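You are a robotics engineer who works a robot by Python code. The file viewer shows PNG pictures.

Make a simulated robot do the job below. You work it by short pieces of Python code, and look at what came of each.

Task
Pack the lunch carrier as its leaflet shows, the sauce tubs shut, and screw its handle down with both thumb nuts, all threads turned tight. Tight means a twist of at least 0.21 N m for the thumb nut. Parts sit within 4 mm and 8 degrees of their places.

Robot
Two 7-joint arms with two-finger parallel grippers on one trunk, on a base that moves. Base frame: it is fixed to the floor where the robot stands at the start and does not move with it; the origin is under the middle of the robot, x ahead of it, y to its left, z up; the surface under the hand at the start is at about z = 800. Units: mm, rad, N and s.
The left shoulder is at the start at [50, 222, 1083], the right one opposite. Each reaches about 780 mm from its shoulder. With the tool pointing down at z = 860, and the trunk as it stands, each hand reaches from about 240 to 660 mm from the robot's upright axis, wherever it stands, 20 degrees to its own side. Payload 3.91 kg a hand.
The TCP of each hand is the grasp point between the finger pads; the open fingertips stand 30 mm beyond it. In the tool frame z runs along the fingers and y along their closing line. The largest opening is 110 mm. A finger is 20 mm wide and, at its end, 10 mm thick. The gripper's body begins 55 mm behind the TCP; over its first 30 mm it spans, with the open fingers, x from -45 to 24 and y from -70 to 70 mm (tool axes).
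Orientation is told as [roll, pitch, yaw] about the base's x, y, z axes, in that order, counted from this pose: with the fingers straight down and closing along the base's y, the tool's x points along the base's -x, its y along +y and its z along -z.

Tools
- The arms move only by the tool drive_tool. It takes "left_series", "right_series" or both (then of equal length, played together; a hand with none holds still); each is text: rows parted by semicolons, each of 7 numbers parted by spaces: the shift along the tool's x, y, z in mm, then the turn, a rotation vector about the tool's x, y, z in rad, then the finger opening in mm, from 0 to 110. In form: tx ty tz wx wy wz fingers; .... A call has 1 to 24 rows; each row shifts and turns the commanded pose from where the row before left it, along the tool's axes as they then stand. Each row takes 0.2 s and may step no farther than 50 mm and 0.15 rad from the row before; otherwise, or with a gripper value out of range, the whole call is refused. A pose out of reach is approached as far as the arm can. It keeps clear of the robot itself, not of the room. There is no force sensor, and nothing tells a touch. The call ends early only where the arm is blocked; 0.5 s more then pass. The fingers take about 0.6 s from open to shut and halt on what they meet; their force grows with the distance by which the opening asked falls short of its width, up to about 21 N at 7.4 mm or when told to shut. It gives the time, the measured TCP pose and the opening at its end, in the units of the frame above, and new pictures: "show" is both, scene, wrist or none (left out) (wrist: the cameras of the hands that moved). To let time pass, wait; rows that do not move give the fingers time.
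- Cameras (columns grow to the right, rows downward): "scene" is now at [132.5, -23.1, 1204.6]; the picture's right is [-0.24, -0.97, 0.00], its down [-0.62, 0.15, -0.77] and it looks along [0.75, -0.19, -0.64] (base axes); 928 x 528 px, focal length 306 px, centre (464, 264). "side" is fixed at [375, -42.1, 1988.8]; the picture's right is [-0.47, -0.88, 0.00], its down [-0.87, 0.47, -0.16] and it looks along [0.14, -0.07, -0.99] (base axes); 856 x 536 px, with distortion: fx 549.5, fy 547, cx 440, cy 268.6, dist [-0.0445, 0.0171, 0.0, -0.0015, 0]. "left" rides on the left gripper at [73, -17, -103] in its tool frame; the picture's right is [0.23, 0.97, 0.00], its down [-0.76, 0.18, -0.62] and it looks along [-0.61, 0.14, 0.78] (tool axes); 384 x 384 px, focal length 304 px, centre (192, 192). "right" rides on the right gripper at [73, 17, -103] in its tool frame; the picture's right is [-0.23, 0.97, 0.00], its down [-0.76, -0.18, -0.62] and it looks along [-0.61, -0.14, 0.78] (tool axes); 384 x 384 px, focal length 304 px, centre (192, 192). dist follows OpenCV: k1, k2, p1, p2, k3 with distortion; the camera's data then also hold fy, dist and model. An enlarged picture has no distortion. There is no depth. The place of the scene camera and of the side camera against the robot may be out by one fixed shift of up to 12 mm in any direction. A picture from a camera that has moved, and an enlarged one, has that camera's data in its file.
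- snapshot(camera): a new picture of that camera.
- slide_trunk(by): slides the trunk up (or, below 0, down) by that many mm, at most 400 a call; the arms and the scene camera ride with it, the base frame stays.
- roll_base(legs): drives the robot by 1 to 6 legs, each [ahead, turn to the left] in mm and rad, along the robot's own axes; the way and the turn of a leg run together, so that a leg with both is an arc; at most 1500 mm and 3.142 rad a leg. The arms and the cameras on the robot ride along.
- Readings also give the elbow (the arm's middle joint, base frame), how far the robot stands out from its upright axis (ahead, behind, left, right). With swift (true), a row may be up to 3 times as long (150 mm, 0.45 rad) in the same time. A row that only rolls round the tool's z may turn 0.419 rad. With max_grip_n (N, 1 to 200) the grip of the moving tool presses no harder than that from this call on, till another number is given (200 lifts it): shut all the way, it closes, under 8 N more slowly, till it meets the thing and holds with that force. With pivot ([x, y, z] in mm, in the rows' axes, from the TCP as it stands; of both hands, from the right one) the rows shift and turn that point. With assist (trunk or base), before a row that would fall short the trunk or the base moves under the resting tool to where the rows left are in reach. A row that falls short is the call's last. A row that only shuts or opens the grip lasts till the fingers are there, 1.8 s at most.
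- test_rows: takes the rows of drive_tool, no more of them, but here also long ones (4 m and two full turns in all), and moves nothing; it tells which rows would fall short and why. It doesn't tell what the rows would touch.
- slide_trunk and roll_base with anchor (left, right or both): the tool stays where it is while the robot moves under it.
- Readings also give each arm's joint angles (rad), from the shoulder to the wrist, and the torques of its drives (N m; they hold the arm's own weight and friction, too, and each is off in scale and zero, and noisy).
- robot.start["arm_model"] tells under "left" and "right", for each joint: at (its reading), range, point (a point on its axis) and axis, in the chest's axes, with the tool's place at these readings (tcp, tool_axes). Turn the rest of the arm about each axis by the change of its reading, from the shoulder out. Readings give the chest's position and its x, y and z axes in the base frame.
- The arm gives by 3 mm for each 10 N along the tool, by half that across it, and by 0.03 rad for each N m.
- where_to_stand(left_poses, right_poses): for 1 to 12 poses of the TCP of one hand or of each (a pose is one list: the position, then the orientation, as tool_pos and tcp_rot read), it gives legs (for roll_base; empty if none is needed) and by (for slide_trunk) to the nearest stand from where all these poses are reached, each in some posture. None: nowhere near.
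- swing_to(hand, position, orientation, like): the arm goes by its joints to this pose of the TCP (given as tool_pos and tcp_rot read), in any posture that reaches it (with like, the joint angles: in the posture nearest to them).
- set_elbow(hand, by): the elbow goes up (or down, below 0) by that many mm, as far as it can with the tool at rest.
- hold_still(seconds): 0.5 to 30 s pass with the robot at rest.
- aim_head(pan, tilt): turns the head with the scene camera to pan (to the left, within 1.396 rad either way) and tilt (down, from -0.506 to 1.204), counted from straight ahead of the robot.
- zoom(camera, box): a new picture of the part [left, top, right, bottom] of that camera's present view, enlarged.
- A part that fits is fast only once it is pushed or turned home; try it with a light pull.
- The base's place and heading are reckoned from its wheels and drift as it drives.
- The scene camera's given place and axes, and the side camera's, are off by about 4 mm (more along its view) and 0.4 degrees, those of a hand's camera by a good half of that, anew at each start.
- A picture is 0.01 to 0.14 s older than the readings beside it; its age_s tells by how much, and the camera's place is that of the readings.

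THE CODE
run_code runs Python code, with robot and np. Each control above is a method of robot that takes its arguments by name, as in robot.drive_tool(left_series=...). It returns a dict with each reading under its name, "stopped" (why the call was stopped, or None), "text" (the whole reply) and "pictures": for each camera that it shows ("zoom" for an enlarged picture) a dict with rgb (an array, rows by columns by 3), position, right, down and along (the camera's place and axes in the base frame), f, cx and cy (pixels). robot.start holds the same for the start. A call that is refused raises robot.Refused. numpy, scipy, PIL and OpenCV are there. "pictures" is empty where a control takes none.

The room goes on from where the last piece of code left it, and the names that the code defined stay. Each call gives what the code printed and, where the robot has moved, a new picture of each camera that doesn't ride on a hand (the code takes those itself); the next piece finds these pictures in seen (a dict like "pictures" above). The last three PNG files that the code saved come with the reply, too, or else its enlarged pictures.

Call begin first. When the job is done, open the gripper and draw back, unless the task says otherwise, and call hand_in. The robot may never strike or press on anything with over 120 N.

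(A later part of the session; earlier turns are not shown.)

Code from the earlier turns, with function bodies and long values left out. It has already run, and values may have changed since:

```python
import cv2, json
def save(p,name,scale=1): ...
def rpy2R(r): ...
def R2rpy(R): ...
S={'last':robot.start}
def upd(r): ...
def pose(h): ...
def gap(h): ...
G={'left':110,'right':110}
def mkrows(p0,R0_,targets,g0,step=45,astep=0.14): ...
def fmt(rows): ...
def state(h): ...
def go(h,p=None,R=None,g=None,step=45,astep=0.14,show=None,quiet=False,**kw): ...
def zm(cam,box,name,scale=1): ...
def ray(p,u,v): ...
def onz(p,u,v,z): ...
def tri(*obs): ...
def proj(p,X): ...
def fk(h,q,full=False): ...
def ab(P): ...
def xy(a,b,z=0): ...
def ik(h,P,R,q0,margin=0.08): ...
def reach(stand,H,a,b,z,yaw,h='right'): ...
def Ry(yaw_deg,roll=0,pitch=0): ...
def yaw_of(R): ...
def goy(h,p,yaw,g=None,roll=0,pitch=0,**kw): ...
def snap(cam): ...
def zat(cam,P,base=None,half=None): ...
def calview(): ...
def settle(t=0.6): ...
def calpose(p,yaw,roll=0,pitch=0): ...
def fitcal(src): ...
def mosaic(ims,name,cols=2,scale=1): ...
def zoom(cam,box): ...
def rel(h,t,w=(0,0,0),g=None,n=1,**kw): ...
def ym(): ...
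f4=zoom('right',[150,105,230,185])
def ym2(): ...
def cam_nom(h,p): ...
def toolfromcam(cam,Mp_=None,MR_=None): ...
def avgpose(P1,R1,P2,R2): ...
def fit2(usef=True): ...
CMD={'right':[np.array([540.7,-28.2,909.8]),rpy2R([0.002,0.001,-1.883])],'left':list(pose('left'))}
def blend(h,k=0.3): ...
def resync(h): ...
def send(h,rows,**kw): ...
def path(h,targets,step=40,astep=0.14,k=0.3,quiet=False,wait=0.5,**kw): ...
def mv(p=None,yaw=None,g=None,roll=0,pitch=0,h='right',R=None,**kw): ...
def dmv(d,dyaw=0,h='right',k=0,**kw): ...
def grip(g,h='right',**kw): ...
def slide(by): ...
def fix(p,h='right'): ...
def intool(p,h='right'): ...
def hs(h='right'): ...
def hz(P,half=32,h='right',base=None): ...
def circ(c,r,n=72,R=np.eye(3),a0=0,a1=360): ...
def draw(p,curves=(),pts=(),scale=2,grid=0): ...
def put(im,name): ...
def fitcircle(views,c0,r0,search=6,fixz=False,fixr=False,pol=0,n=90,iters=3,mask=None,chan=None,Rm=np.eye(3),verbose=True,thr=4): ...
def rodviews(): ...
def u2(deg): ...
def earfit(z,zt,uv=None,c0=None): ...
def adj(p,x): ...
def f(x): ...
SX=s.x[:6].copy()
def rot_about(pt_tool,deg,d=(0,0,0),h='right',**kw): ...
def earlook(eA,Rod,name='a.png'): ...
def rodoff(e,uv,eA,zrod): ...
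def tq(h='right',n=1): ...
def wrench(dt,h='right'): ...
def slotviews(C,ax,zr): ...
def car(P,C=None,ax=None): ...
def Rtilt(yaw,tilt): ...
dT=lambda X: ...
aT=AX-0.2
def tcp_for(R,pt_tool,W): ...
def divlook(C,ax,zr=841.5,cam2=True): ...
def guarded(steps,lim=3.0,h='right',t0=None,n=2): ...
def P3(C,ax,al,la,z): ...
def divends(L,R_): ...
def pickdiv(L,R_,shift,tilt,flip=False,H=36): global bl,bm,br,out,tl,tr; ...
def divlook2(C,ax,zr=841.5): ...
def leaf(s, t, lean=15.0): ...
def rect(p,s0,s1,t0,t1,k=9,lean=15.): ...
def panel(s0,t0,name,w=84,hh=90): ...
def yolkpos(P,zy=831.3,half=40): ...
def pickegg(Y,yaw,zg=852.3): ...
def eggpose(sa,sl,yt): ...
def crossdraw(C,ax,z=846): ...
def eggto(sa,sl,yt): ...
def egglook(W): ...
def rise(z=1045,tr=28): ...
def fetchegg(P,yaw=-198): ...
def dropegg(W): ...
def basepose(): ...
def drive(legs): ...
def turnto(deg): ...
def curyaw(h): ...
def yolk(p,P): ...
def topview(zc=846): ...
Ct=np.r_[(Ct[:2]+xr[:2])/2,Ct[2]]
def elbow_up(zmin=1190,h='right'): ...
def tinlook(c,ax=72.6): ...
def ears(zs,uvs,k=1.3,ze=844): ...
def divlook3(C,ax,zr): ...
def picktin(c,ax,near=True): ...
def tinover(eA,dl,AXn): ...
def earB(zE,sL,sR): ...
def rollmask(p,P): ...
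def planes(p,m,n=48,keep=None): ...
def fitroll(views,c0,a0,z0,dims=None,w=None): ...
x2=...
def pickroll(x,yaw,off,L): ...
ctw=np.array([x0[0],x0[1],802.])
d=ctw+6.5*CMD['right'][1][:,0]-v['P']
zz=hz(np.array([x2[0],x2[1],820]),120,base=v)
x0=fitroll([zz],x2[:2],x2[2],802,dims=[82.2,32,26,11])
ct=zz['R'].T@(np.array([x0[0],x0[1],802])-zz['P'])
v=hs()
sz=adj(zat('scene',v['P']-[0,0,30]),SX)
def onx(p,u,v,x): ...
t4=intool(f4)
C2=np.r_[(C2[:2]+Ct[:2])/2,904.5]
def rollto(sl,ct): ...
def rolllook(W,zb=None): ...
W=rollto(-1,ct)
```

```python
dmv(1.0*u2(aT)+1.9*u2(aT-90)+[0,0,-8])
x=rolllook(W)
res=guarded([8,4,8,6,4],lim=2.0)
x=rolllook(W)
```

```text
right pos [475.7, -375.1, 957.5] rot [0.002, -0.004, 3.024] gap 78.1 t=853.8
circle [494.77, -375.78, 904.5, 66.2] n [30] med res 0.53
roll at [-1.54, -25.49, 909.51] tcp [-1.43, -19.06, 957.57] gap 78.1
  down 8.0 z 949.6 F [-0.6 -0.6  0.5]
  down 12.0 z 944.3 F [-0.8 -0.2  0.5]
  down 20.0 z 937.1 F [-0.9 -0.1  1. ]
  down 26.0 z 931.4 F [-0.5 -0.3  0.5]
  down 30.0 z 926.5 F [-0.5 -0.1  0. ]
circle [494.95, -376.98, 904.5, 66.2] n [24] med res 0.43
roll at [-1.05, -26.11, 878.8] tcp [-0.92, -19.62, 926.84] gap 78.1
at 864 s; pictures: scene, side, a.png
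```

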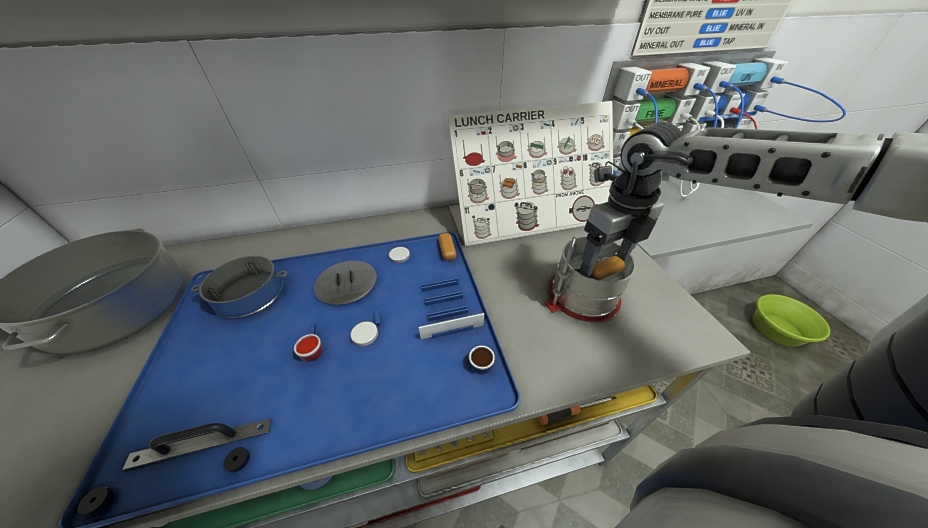

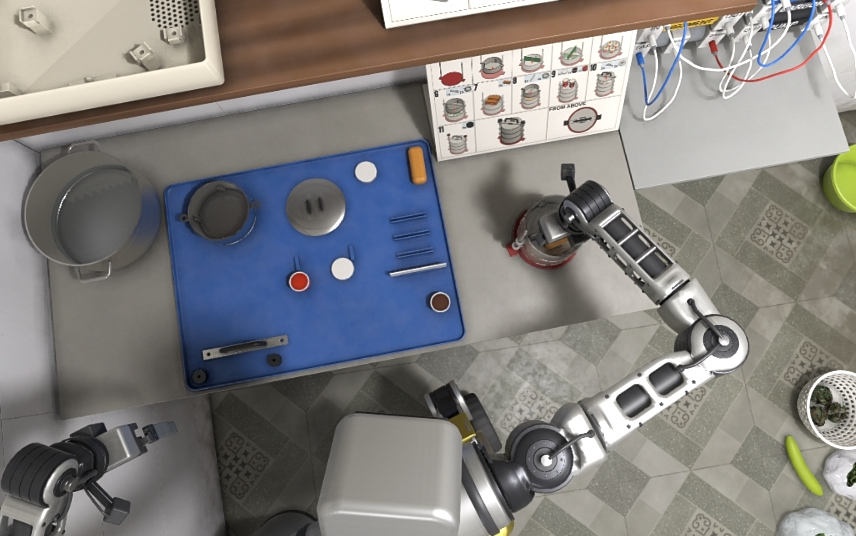

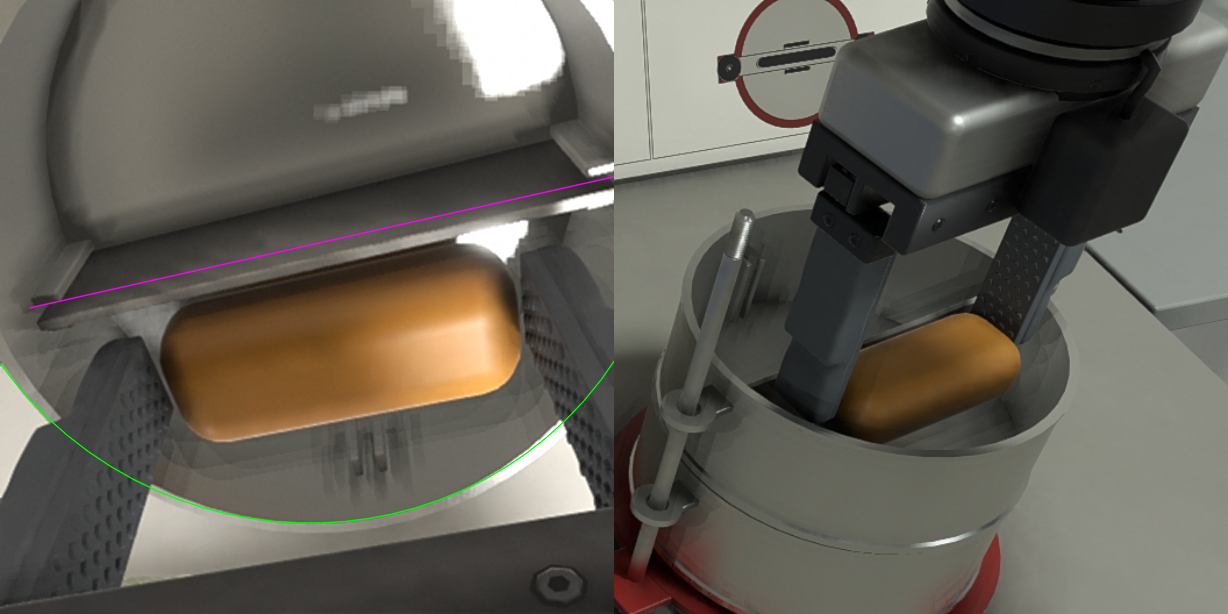

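```python
import inspect
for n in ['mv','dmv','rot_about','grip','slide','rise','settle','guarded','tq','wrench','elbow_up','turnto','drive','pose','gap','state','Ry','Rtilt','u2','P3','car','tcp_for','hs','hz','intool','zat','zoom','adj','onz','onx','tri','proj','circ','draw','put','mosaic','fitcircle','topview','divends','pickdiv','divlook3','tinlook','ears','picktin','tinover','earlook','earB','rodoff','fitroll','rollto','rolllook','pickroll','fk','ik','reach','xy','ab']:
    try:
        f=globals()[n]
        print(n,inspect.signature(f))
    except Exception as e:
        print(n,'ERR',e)
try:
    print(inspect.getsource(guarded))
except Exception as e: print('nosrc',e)
print(state())
print(CMD,G)
```

```text
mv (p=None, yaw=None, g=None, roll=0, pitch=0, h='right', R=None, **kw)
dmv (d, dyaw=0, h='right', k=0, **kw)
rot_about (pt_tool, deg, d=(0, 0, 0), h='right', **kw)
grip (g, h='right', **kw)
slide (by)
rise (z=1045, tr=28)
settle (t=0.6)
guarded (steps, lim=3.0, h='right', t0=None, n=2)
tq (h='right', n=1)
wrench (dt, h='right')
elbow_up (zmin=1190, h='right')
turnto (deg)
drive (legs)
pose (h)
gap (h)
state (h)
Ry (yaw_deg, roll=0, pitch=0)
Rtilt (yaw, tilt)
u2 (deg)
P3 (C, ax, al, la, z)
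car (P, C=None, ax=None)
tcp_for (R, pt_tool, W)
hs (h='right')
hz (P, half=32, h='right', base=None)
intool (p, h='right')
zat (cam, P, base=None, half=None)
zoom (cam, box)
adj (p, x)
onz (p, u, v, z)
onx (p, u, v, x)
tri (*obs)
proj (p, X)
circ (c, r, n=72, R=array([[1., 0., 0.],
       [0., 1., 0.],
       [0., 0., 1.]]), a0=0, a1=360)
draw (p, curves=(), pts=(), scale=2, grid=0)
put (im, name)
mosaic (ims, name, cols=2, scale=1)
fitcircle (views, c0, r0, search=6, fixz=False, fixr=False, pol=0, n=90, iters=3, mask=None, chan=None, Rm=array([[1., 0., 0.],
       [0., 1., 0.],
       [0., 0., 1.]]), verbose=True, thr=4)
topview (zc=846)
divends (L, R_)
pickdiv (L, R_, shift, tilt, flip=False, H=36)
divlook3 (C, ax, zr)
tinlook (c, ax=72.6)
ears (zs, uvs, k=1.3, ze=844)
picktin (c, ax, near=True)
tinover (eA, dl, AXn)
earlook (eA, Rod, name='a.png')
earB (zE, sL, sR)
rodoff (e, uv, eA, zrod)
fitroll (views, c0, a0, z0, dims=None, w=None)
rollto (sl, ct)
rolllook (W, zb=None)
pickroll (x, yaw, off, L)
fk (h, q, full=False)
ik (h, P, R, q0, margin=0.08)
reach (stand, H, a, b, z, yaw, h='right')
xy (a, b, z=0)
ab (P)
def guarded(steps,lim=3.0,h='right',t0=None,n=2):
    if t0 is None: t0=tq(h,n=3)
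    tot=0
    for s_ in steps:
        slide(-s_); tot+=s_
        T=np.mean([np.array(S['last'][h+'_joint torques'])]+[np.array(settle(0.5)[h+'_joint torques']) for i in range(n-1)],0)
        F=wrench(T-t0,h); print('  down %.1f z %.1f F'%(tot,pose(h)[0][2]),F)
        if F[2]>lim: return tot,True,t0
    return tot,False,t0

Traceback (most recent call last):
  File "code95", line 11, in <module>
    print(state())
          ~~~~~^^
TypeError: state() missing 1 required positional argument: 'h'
at 864 s; pictures: none, as the robot has not moved
```

```python
print(state('right'))
print(CMD,G)
```

```text
right pos [475.5, -375.6, 926.5] rot [0.002, -0.004, 3.024] gap 78.1 t=863.9
{'right': [array([ 475.8, -373.5,  926.9]), array([[ 1. , -0.1, -0. ],
       [-0.1, -1. , -0. ],
       [-0. ,  0. , -1. ]])], 'left': [array([ 471.4,  446.9, 1111.7]), array([[-1.,  0., -0.],
       [ 0.,  1., -0.],
       [ 0., -0., -1.]])]} {'left': 110, 'right': 77.5}
at 864 s; pictures: none, as the robot has not moved
```

```python
print(S['last']['chest position'] if 'chest position' in S['last'] else [k for k in S['last'].keys()])
tot,hit,t0=guarded([5,4,3,3,2],lim=3.0)
print(tot,hit,state('right'))
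v=hs(); z=hz(P3(C2,aT,0,0,900),130,base=v)
sz=adj(zat('scene',P3(C2,aT,0,-23,900),half=100),SX)
mosaic([draw(z,[circ([C2[0],C2[1],904.5],66.2),np.array([P3(C2,aT,a,0,894) for a in (-60,60)])],scale=1.6),cv2.resize(sz['rgb'][:,200:728],(614,614))],'a.png')
```

```text
[135.8, 118.1, 1179.4]
  down 5.0 z 922.7 F [ 0.6  0.1 -0.3]
  down 9.0 z 918.3 F [-0.5 -0.6  1.3]
  down 12.0 z 915.7 F [-0.  -0.5  0.2]
  down 15.0 z 912.4 F [-0.5 -0.1  0.6]
  down 17.0 z 910.2 F [-0.4 -0.2 -0. ]
17 False right pos [476.5, -374.7, 910.2] rot [0.002, -0.004, 3.024] gap 78.1 t=873.8
at 874 s; pictures: scene, side, a.png
```

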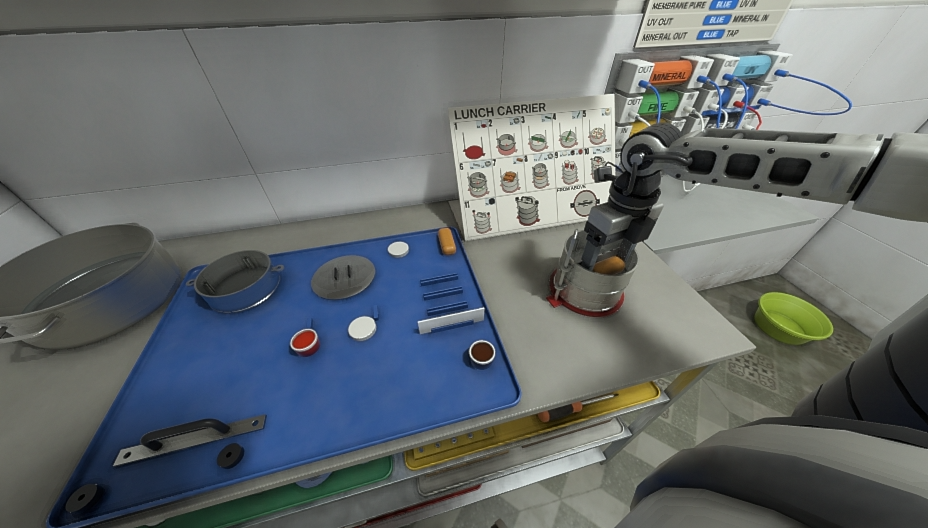

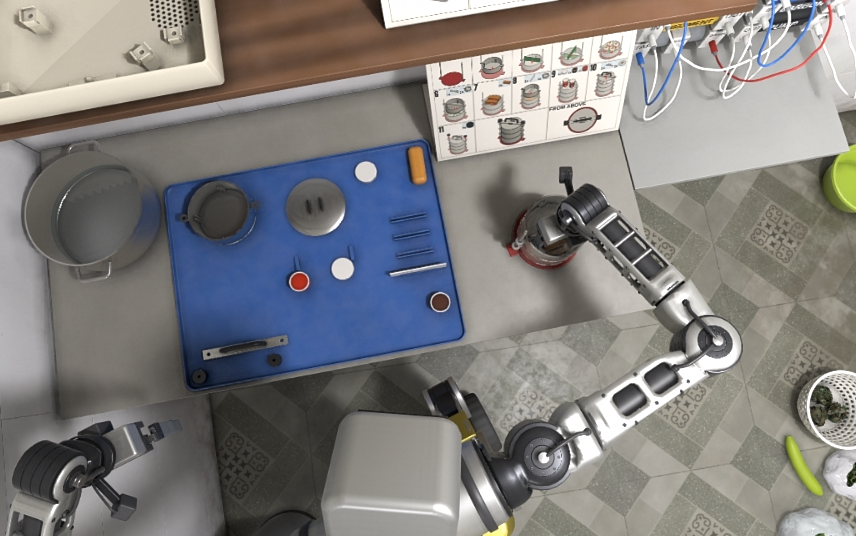

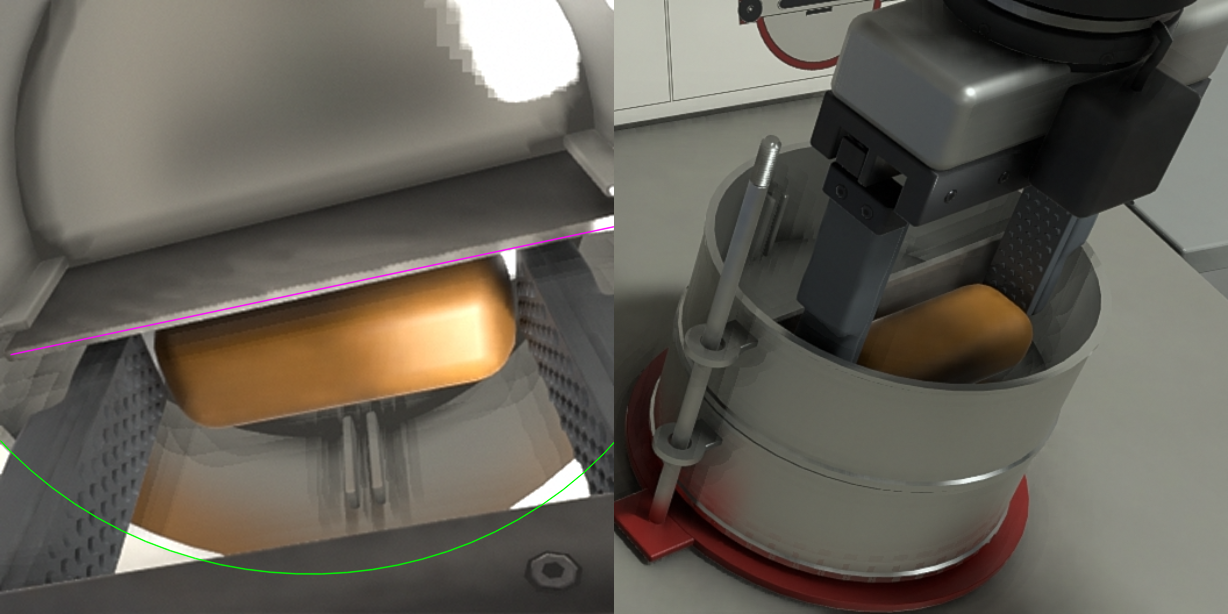

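```python
tot,hit,t0=guarded([1.5,1.5],lim=2.5,t0=t0)
grip(84); 
print(wrench(tq(n=2)-t0))
v=hs(); z=hz(P3(C2,aT,0,0,900),130,base=v)
im0=draw(z,scale=1.6)
slide(12)
v=hs(); z=hz(P3(C2,aT,0,0,900),130,base=v)
mosaic([im0,draw(z,scale=1.6)],'a.png')
print(state('right'))
```

```text
down 1.5 z 909.4 F [-0.6 -0.5  1. ]
  down 3.0 z 907.2 F [-0.2  0.   0.2]
gap 84.0
[ 0.3 -0.5  0.3]
right pos [474.3, -375.0, 919.8] rot [0.002, -0.004, 3.024] gap 84.0 t=880.6
at 881 s; pictures: scene, side, a.png
```

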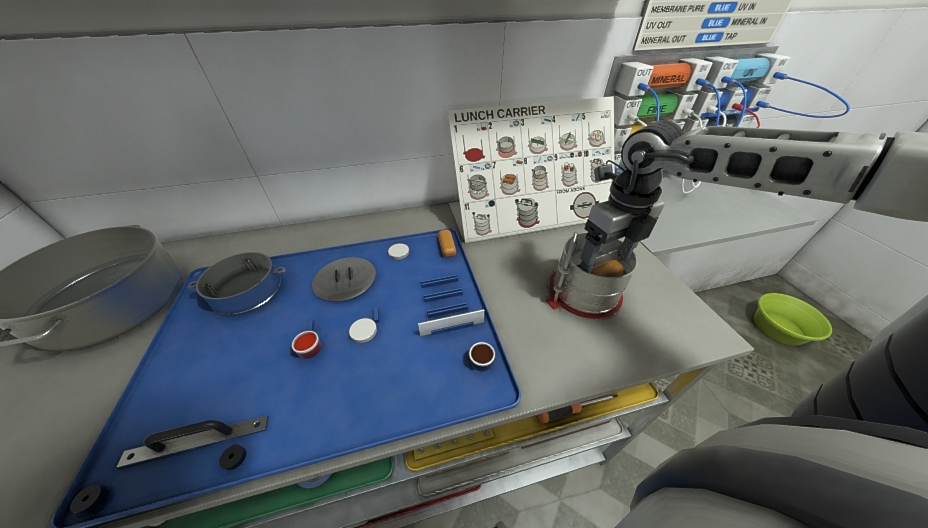

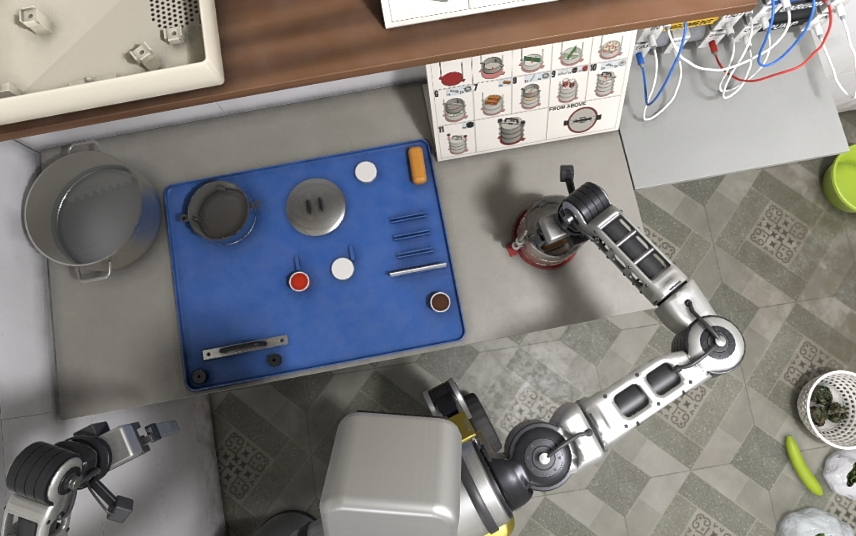

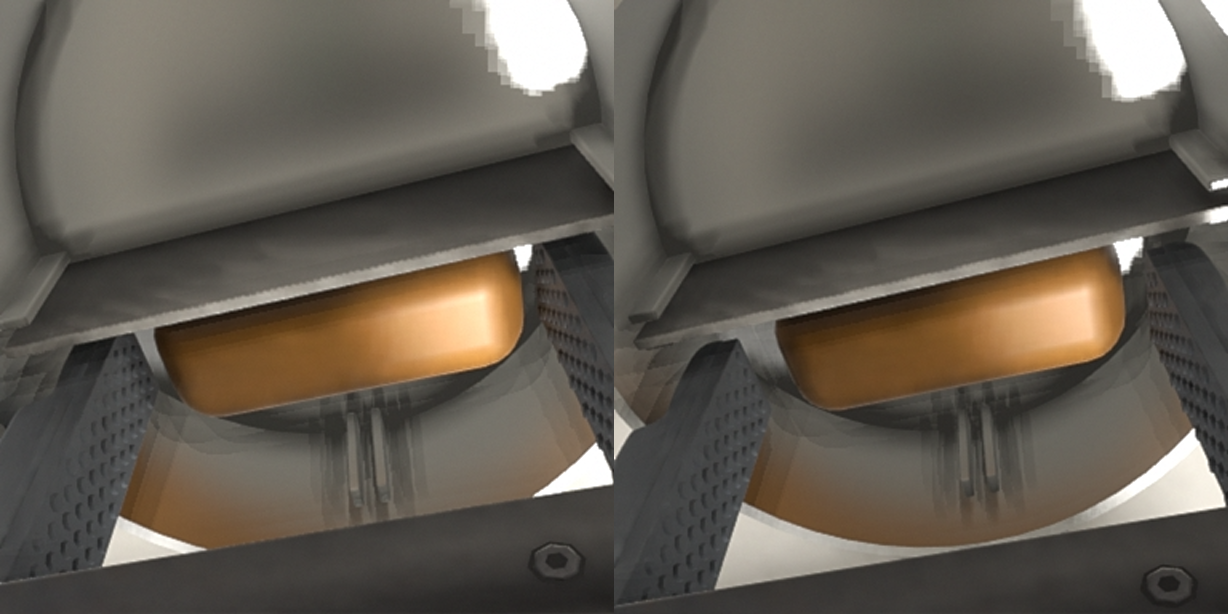

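```python
rise(1050,38)
yaw=aT-270
R_=Ry(yaw)
# put the hand camera over the tin's middle
T=P3(C2,aT,0,0,1030)-R_@(np.array([40,10,0.]))
mv([T[0],T[1],1050],yaw,step=20)
v=hs(); z=hz(P3(C2,aT,0,0,890),95,base=v)
x=fitcircle([z],[C2[0],C2[1],904.5],66.2,search=3,fixz=True,fixr=True)
put(draw(z,[circ(x[:3],66.2),circ(x[:3],63),np.array([P3(x[:3],aT,a,0,894) for a in (-60,60)])],scale=2.4),'a.png')
print(C2,S['last']['chest position'])
```

```text
right pos [451.6, -360.9, 1050.4] rot [0.004, -0.005, 3.025] gap 84.0 t=885.1
circle [490.94, -376.1, 904.5, 66.2] n [36] med res 0.23
[ 491.2 -375.9  904.5] [136.2, 118.7, 1205.4]
at 885 s; pictures: scene, side, a.png
```

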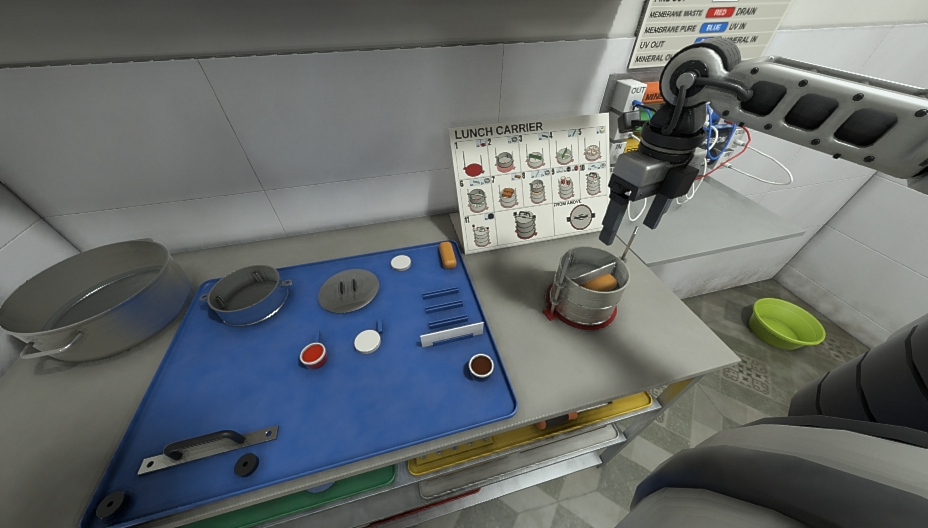

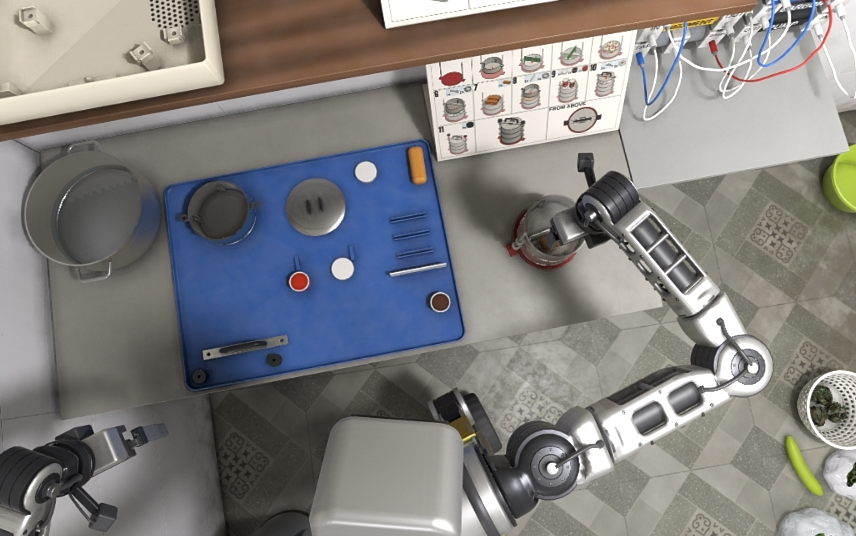

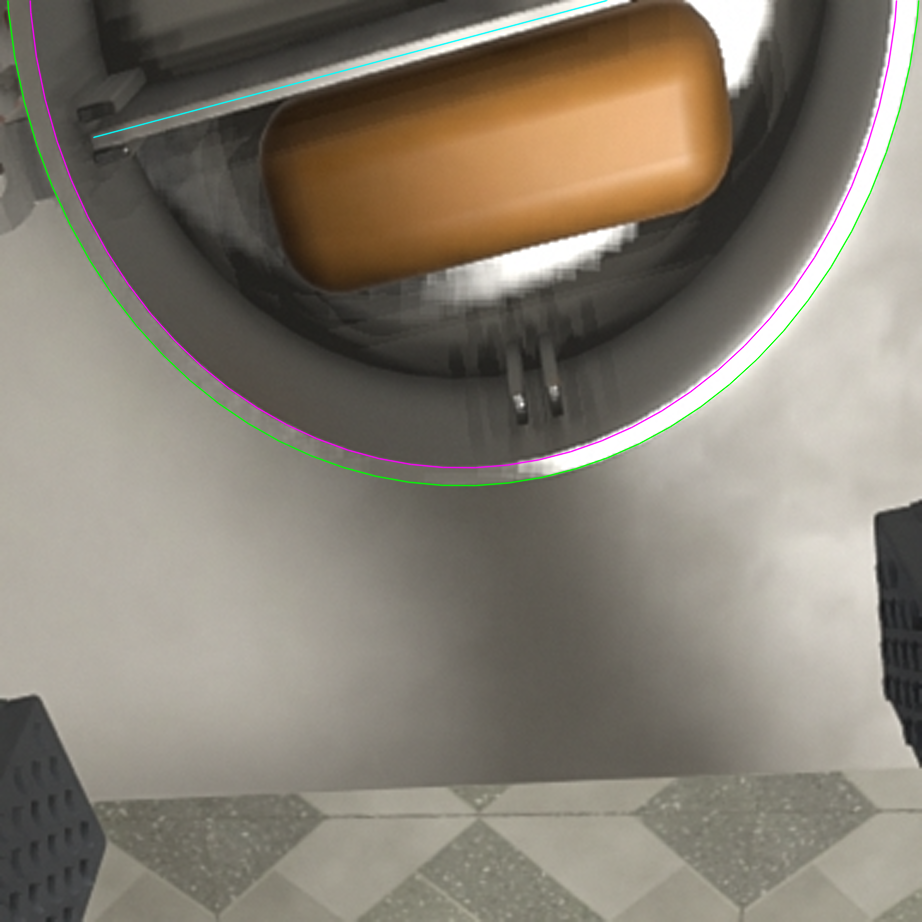

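```python
xr=fitroll([z],P3(C2,aT,0,-23,0),aT,858,dims=[82.2,32,26,11])
print(car([xr[0],xr[1],858],x[:3],aT), xr[2]-aT)
dmv(u2(aT-90)*(-0)+np.array([0,0,-20]),step=15)
dmv(u2(aT-90)*(18),step=15)
v=hs(); z2=hz(P3(C2,aT,0,-10,885),95,base=v)
x2=fitcircle([z2],[C2[0],C2[1],904.5],66.2,search=3,fixz=True,fixr=True)
xr2=fitroll([z2],P3(C2,aT,0,-23,0),aT,858,dims=[82.2,32,26,11])
print(car([xr2[0],xr2[1],858],x2[:3],aT), xr2[2]-aT)
def rollbox(x,z):
    return np.array([P3(x,x[2],a*x[3]/2,b*x[4]/2,z) for a,b in ((1,1),(1,-1),(-1,-1),(-1,1),(1,1))])
sz=adj(zat('scene',P3(C2,aT,0,-23,880),half=50),SX)
mosaic([draw(z2,[circ(x2[:3],66.2),rollbox(xr2,871)],scale=1.6),draw(sz,[rollbox(xr2,871)],scale=1.16)[:,230:844]],'a.png')
```

```text
roll [469.97, -375.22, 82.77, 82.19, 31.99, 26.0, 11.02] res 0.59
[ -1.6 -20.9 858. ] -0.390076348876093
right pos [452.0, -362.3, 1029.4] rot [0.004, -0.005, 3.025] gap 84.0 t=886.6
right pos [470.2, -363.6, 1029.4] rot [0.004, -0.005, 3.025] gap 84.0 t=888.0
circle [491.15, -376.84, 904.5, 66.2] n [26] med res 0.25
roll [468.8, -374.97, 83.49, 82.19, 31.99, 25.99, 11.04] res 0.73
[ -0.8 -22.4 858. ] 0.33775779013620877
at 888 s; pictures: scene, side, a.png
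```

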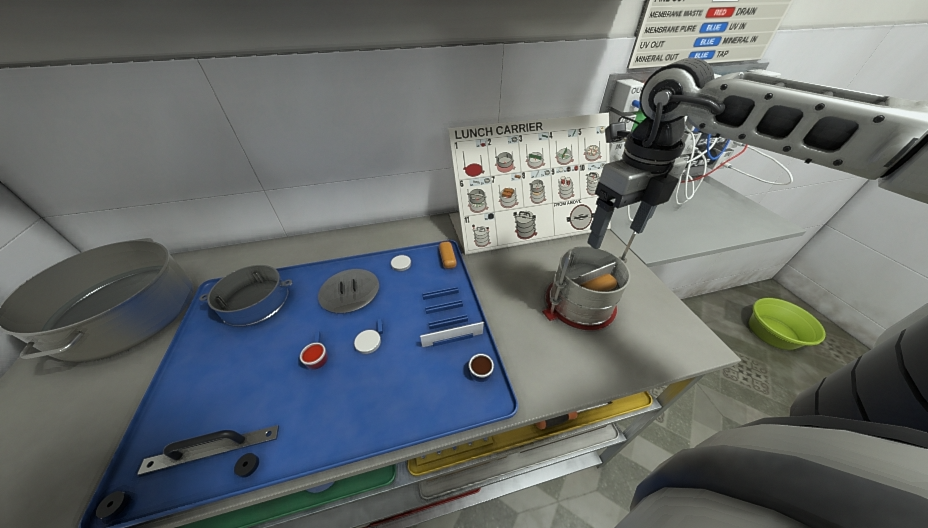

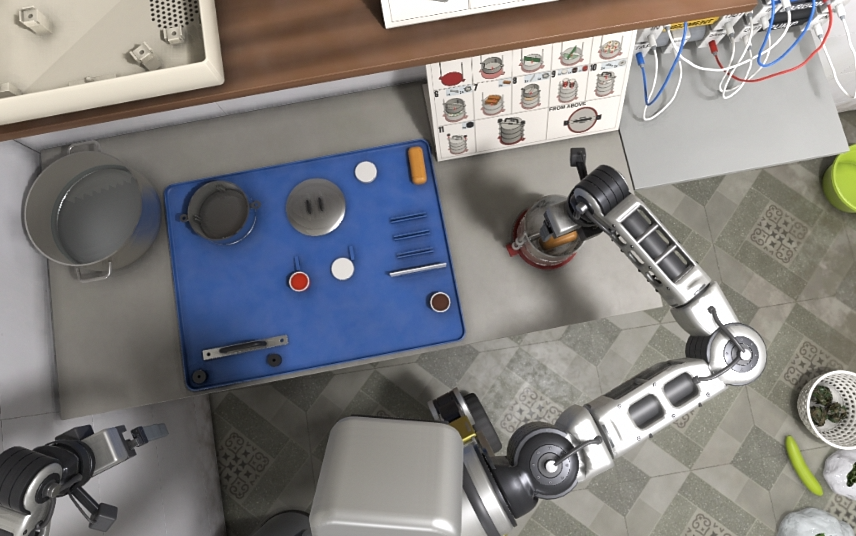

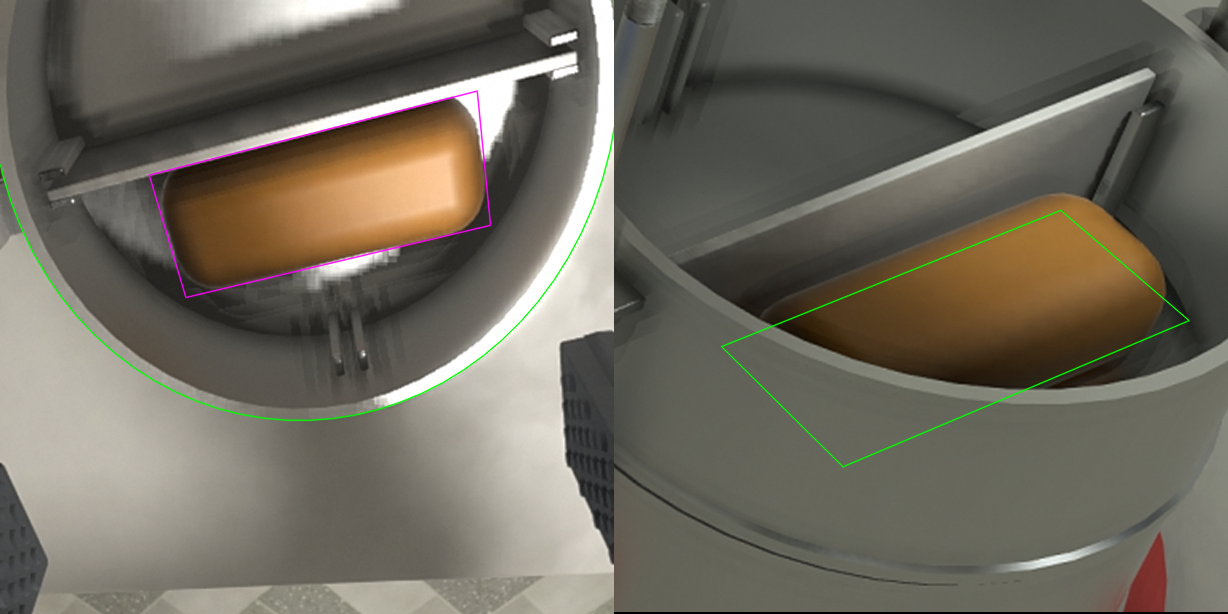

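```python
xf=fitroll([z,z2],P3(C2,aT,0,-23,0),aT,858)
print(car([xf[0],xf[1],858],x2[:3],aT))
p=CMD['right'][0]
mv([p[0],p[1],1055],step=20,quiet=True)
mv([540,-150,1060],-150,step=30,astep=0.12)
elbow_up()
sb=adj(snap('scene'),SX)
r2=xy(792,52,815)
zs=adj(zat('scene',r2,sb,half=40),SX)
xs=fitroll([zs],r2,-18,802,dims=[86,32,26,11])
print(ab([xs[0],xs[1],0]))
put(draw(zs,[rollbox(xs,815)],scale=1),'a.png')
print(basepose(),S['last']['right_joint angles'])
```

```text
roll [469.69, -375.27, 82.52, 79.78, 30.79, 26.09, 10.37] res 0.23
[ -1.  -21.5 858. ]
right pos [540.0, -151.6, 1061.5] rot [0.005, 0.003, -2.627] gap 84.0 t=891.8
roll [767.68, -201.51, -19.79, 86.0, 31.99, 25.99, 11.01] res 0.21
[792.4  45.6   0. ]
(array([136.5, 117.8,   0. ]), -0.017) [1.705, 1.07, -1.574, 1.95, -1.471, 1.651, 0.351]
at 892 s; pictures: scene, side, a.png
```

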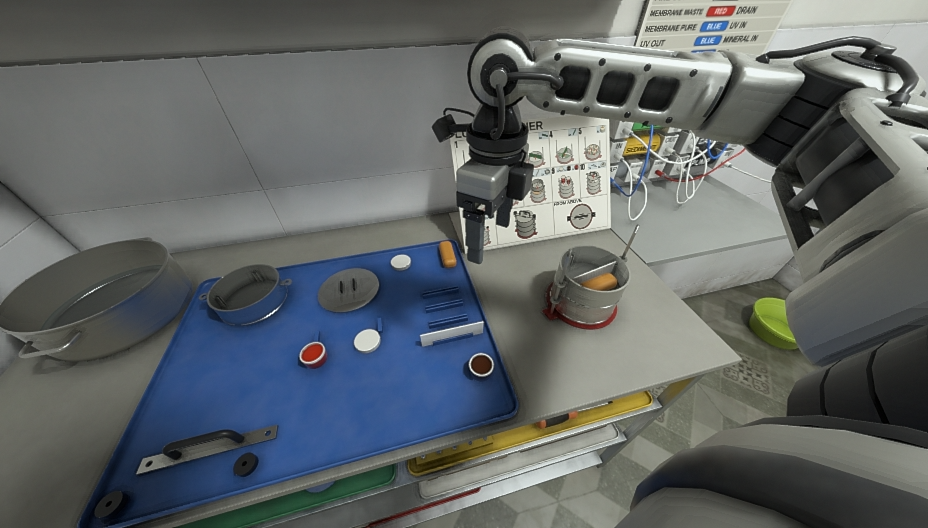

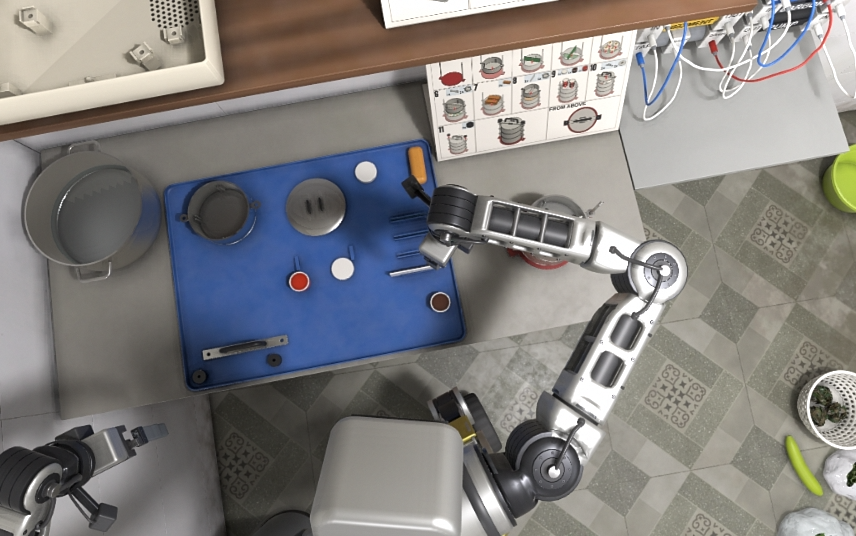

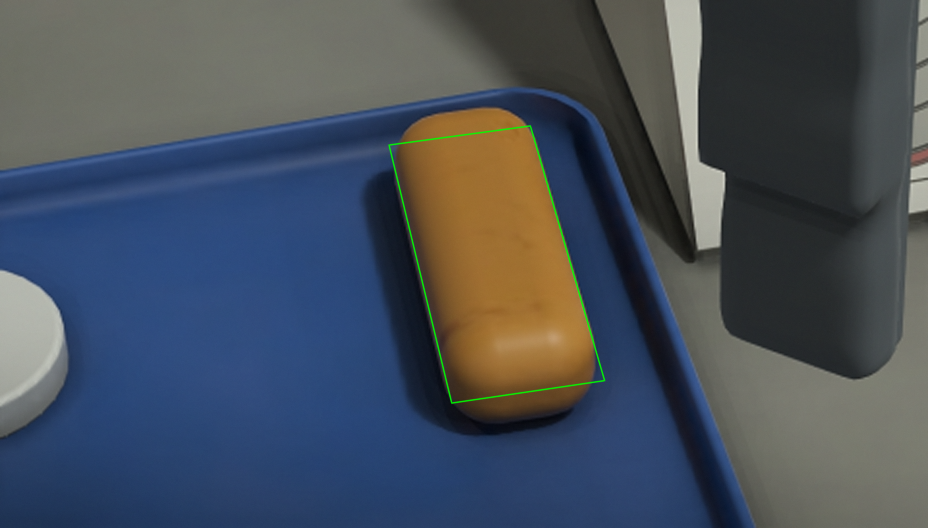

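```python
sc=adj(snap('scene'),SX); sd=snap('side')
def planeof(p,u1,v1,u2_,v2):
    o,d1=ray(p,u1,v1); _,d2=ray(p,u2_,v2); n=np.cross(d1,d2); n/=np.linalg.norm(n); return n,n@o
n1,c1=planeof(sc,465,253,450,128); n2,c2=planeof(sd,440,159,428,66)
for zz in (800,850,900,950,1000,1050):
    X=np.linalg.solve(np.array([n1,n2,[0,0,1]]),[c1,c2,zz]); print(zz,ab(X))
print(ab(onz(sc,465,253,800)),ab(onz(sd,440,159,800)),ab(onz(sc,610,228,800)))
zl=adj(zat('scene',xy(830,0,900),sc,half=150),SX); put(draw(zl,scale=1),'a.png')
def testto(targets,h='right'):
    p0,Rc=CMD[h]; rows=mkrows(p0,Rc,[(np.array(p,float),R,G[h]) for p,R in targets],G[h],200,0.5)
    r=robot.test_rows(**{h+'_series':fmt(rows)}); print(r['text'][:900]); return r
testto([([760,-195,980],Ry(-109.8)),([767,-201,850],Ry(-109.8))])
```

```text
800 [807.7  -2.6 800. ]
850 [828.8  -1.5 850. ]
900 [849.8  -0.5 900. ]
950 [870.9   0.6 950. ]
1000 [ 891.9    1.6 1000. ]
1050 [ 913.     2.7 1050. ]
[802.8  -1.7 800. ] [804.1  -2.3 800. ] [ 808.5 -426.4  800. ]
right hand would fall short: row 3 (row 3: joint 4 at its end (1 is at the shoulder); short by 130.0 mm and 0.0 rad; no clear posture reaches the last pose from here; it does with the base 100.0 mm ahead and 0.0 to the left; it does with the tool turned by [-0.175, -0.489, 0.0] rad about the base axes; with assist the robot looks for a place from which the rows are in reach)
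at 892 s; pictures: scene, side, a.png
```

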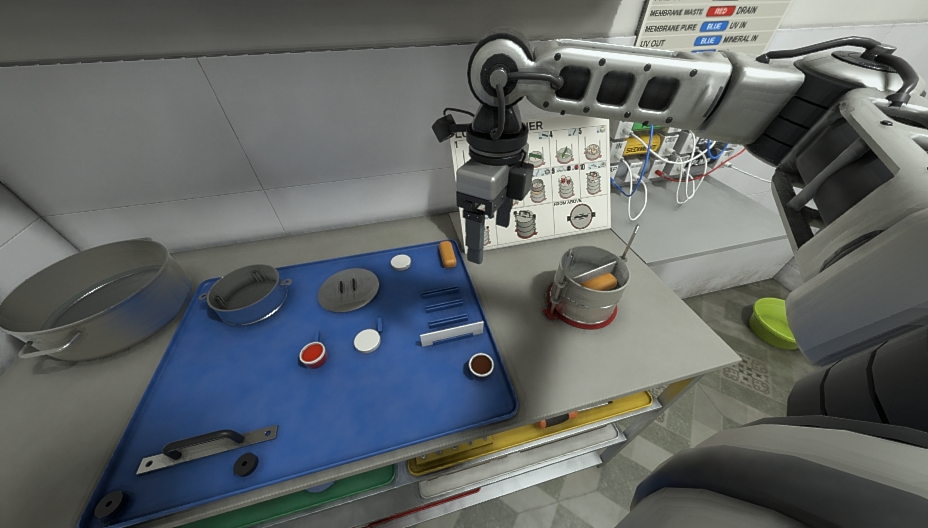

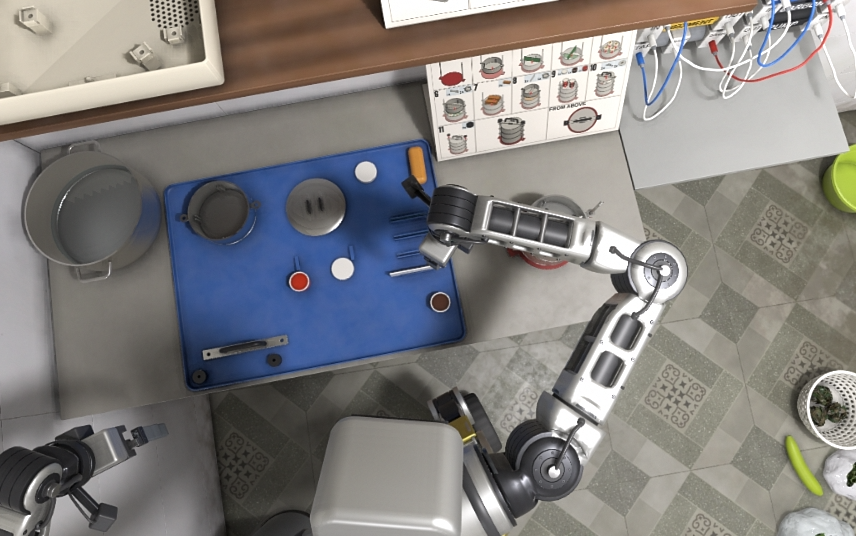

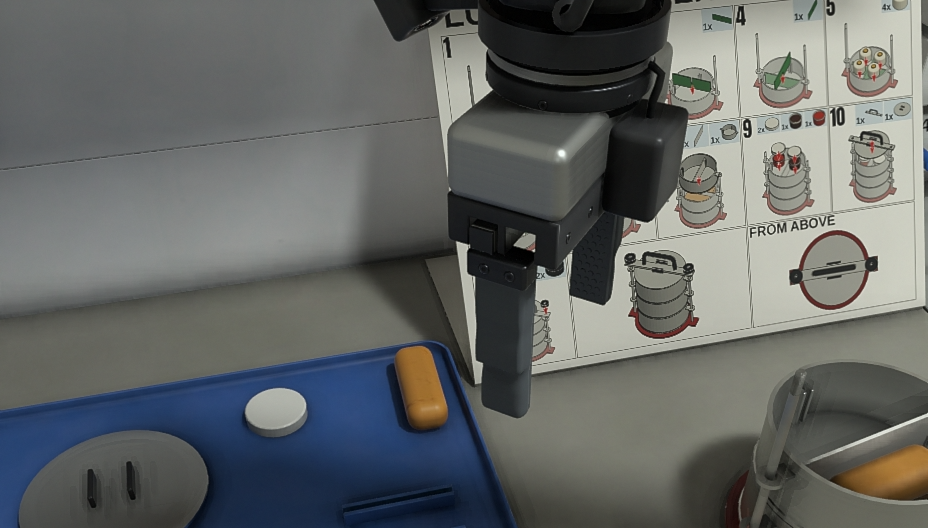

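```python
turnto(24)
testto([([720,-150,1020],Ry(-109.8)),([765,-207,960],Ry(-109.8)),([765,-207,850],Ry(-109.8))])
```

```text
base [134.6 117.6   0. ] 23.55 right pos [616.9, 40.7, 1061.7] rot [0.005, 0.003, -2.183] gap 84.0 t=894.1 [520.0, -231.0, 1225.6]
every row is in reach
at 894 s; pictures: scene, side
```

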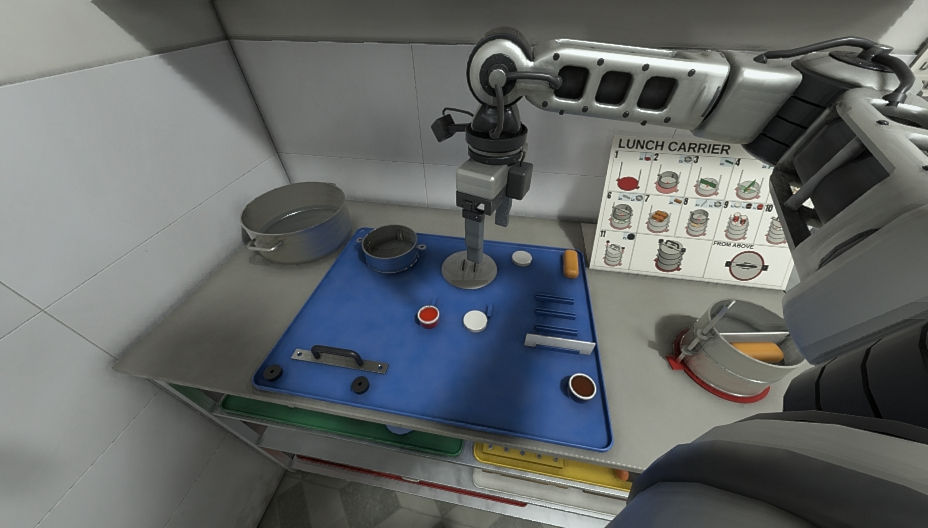

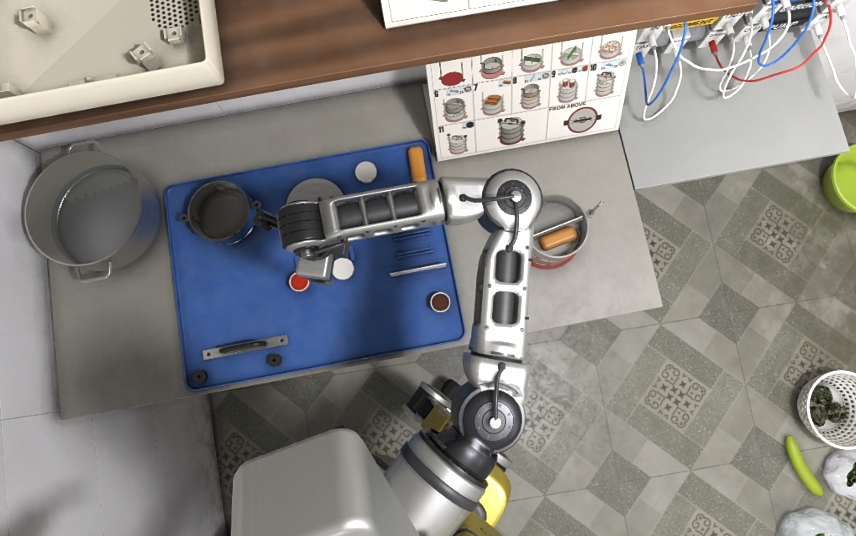

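```python
yaw=-109.8
mv([660,-40,1000],yaw,step=30,quiet=True)
mv([755,-190,960],yaw,g=99,step=30,quiet=True)
print(S['last']['right_elbow'])
mv([765,-207,920],yaw,step=20)
print(S['last']['right_elbow'])
v=hs(); zz=hz(np.array([767.7,-201.5,815]),100,base=v)
x0=fitroll([zz],[767.7,-201.5],-19.8,802,dims=[86,32,26,11])
sb=adj(snap('scene'),SX); zs=adj(zat('scene',[767.7,-201.5,850],sb,half=90),SX)
mosaic([draw(zz,[rollbox(x0,815)],scale=1.6),draw(zs,[rollbox(x0,815)],scale=1.16)[:,230:844]],'a.png')
```

```text
[486.5, -272.4, 1194.3]
right pos [766.7, -206.1, 920.2] rot [0.002, 0.004, -1.911] gap 99.1 t=900.2
[493.2, -266.2, 1181.0]
roll [767.37, -195.5, -19.22, 86.0, 32.0, 26.0, 11.01] res 0.14
at 900 s; pictures: scene, side, a.png
```

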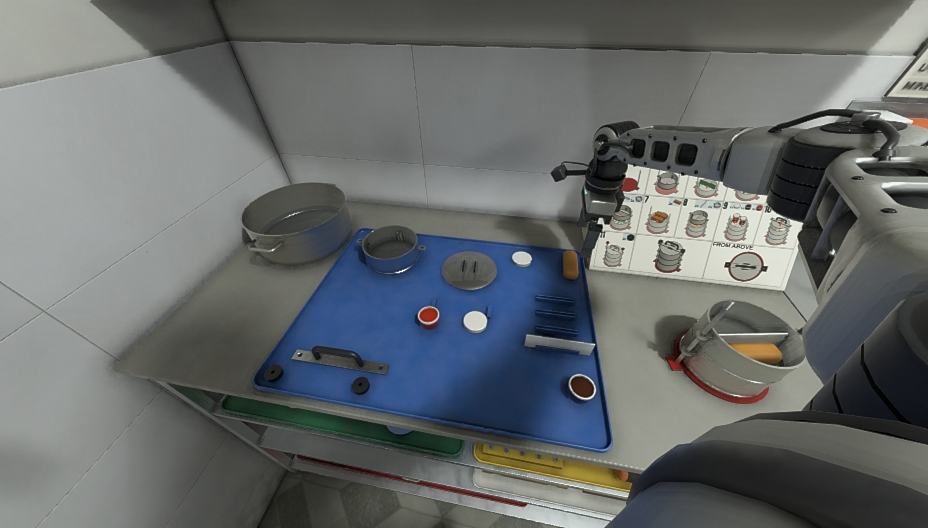

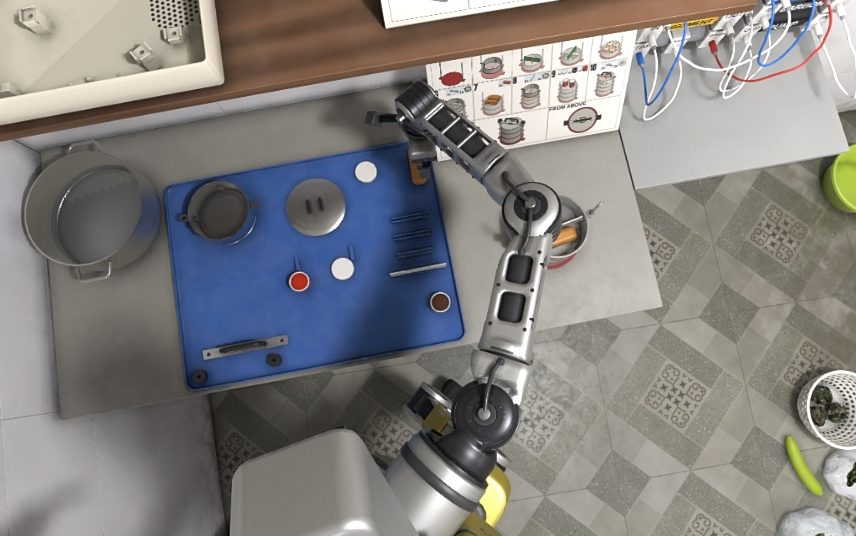

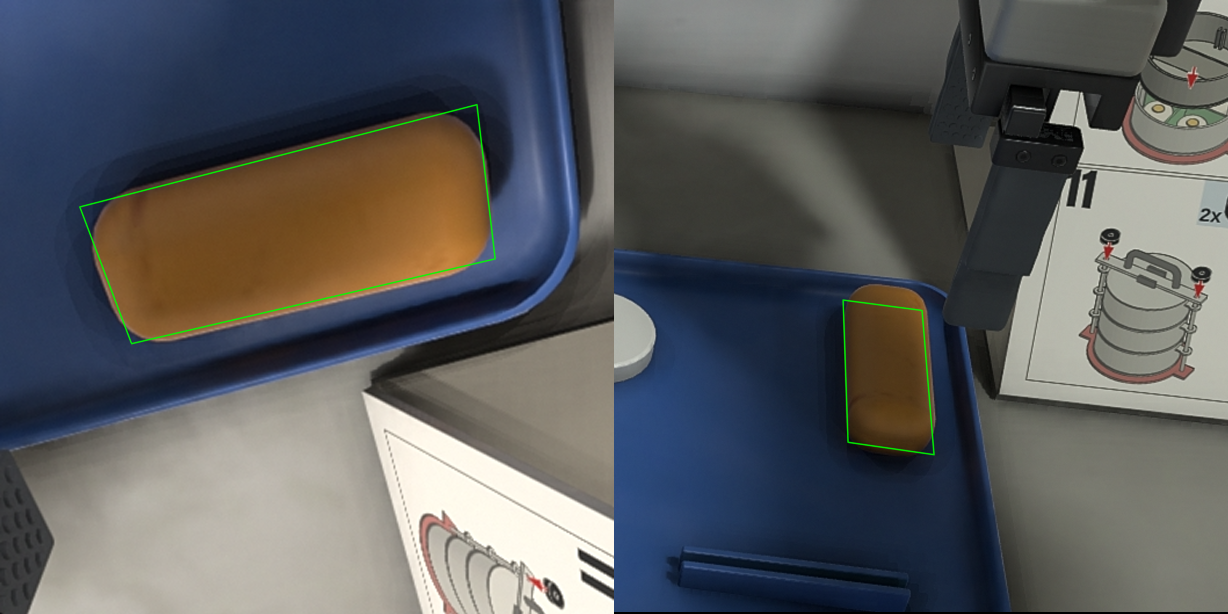

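```python
yaw=x0[2]-90
c=np.array([x0[0],x0[1],0]); g=c-7*u2(yaw+180)
mv([g[0],g[1],885],yaw,g=97,step=15,max_grip_n=3.5)
v=hs(); d=g-v['P']; d[2]=0; print('off',d)
dmv(0.7*d+[0,0,866-v['P'][2]],step=10)
v=hs(); zz=hz(np.array([c[0],c[1],820]),120,base=v)
x1=fitroll([zz],c,x0[2],802,dims=[86,32,26,11]); ct=zz['R'].T@(np.array([x1[0],x1[1],802])-zz['P']); print('roll bottom centre in tool',ct,yaw_of(v['R']))
zs=adj(zat('scene',[c[0],c[1],840],half=60),SX)
mosaic([draw(zz,[rollbox(x1,815)],scale=1.6),draw(zs,scale=1.16)[:,230:844]],'a.png')
```

```text
right pos [765.6, -201.7, 884.7] rot [0.002, 0.003, -1.903] gap 99.1 t=901.8
off [-0.9 -0.3  0. ]
right pos [765.1, -201.2, 867.2] rot [0.002, 0.003, -1.903] gap 97.3 t=903.3
roll [766.99, -196.07, -19.18, 86.0, 32.0, 26.0, 11.0] res 0.08
roll bottom centre in tool [ 5.4  0.4 65.8] -109.08970311365226
at 903 s; pictures: scene, side, a.png
```

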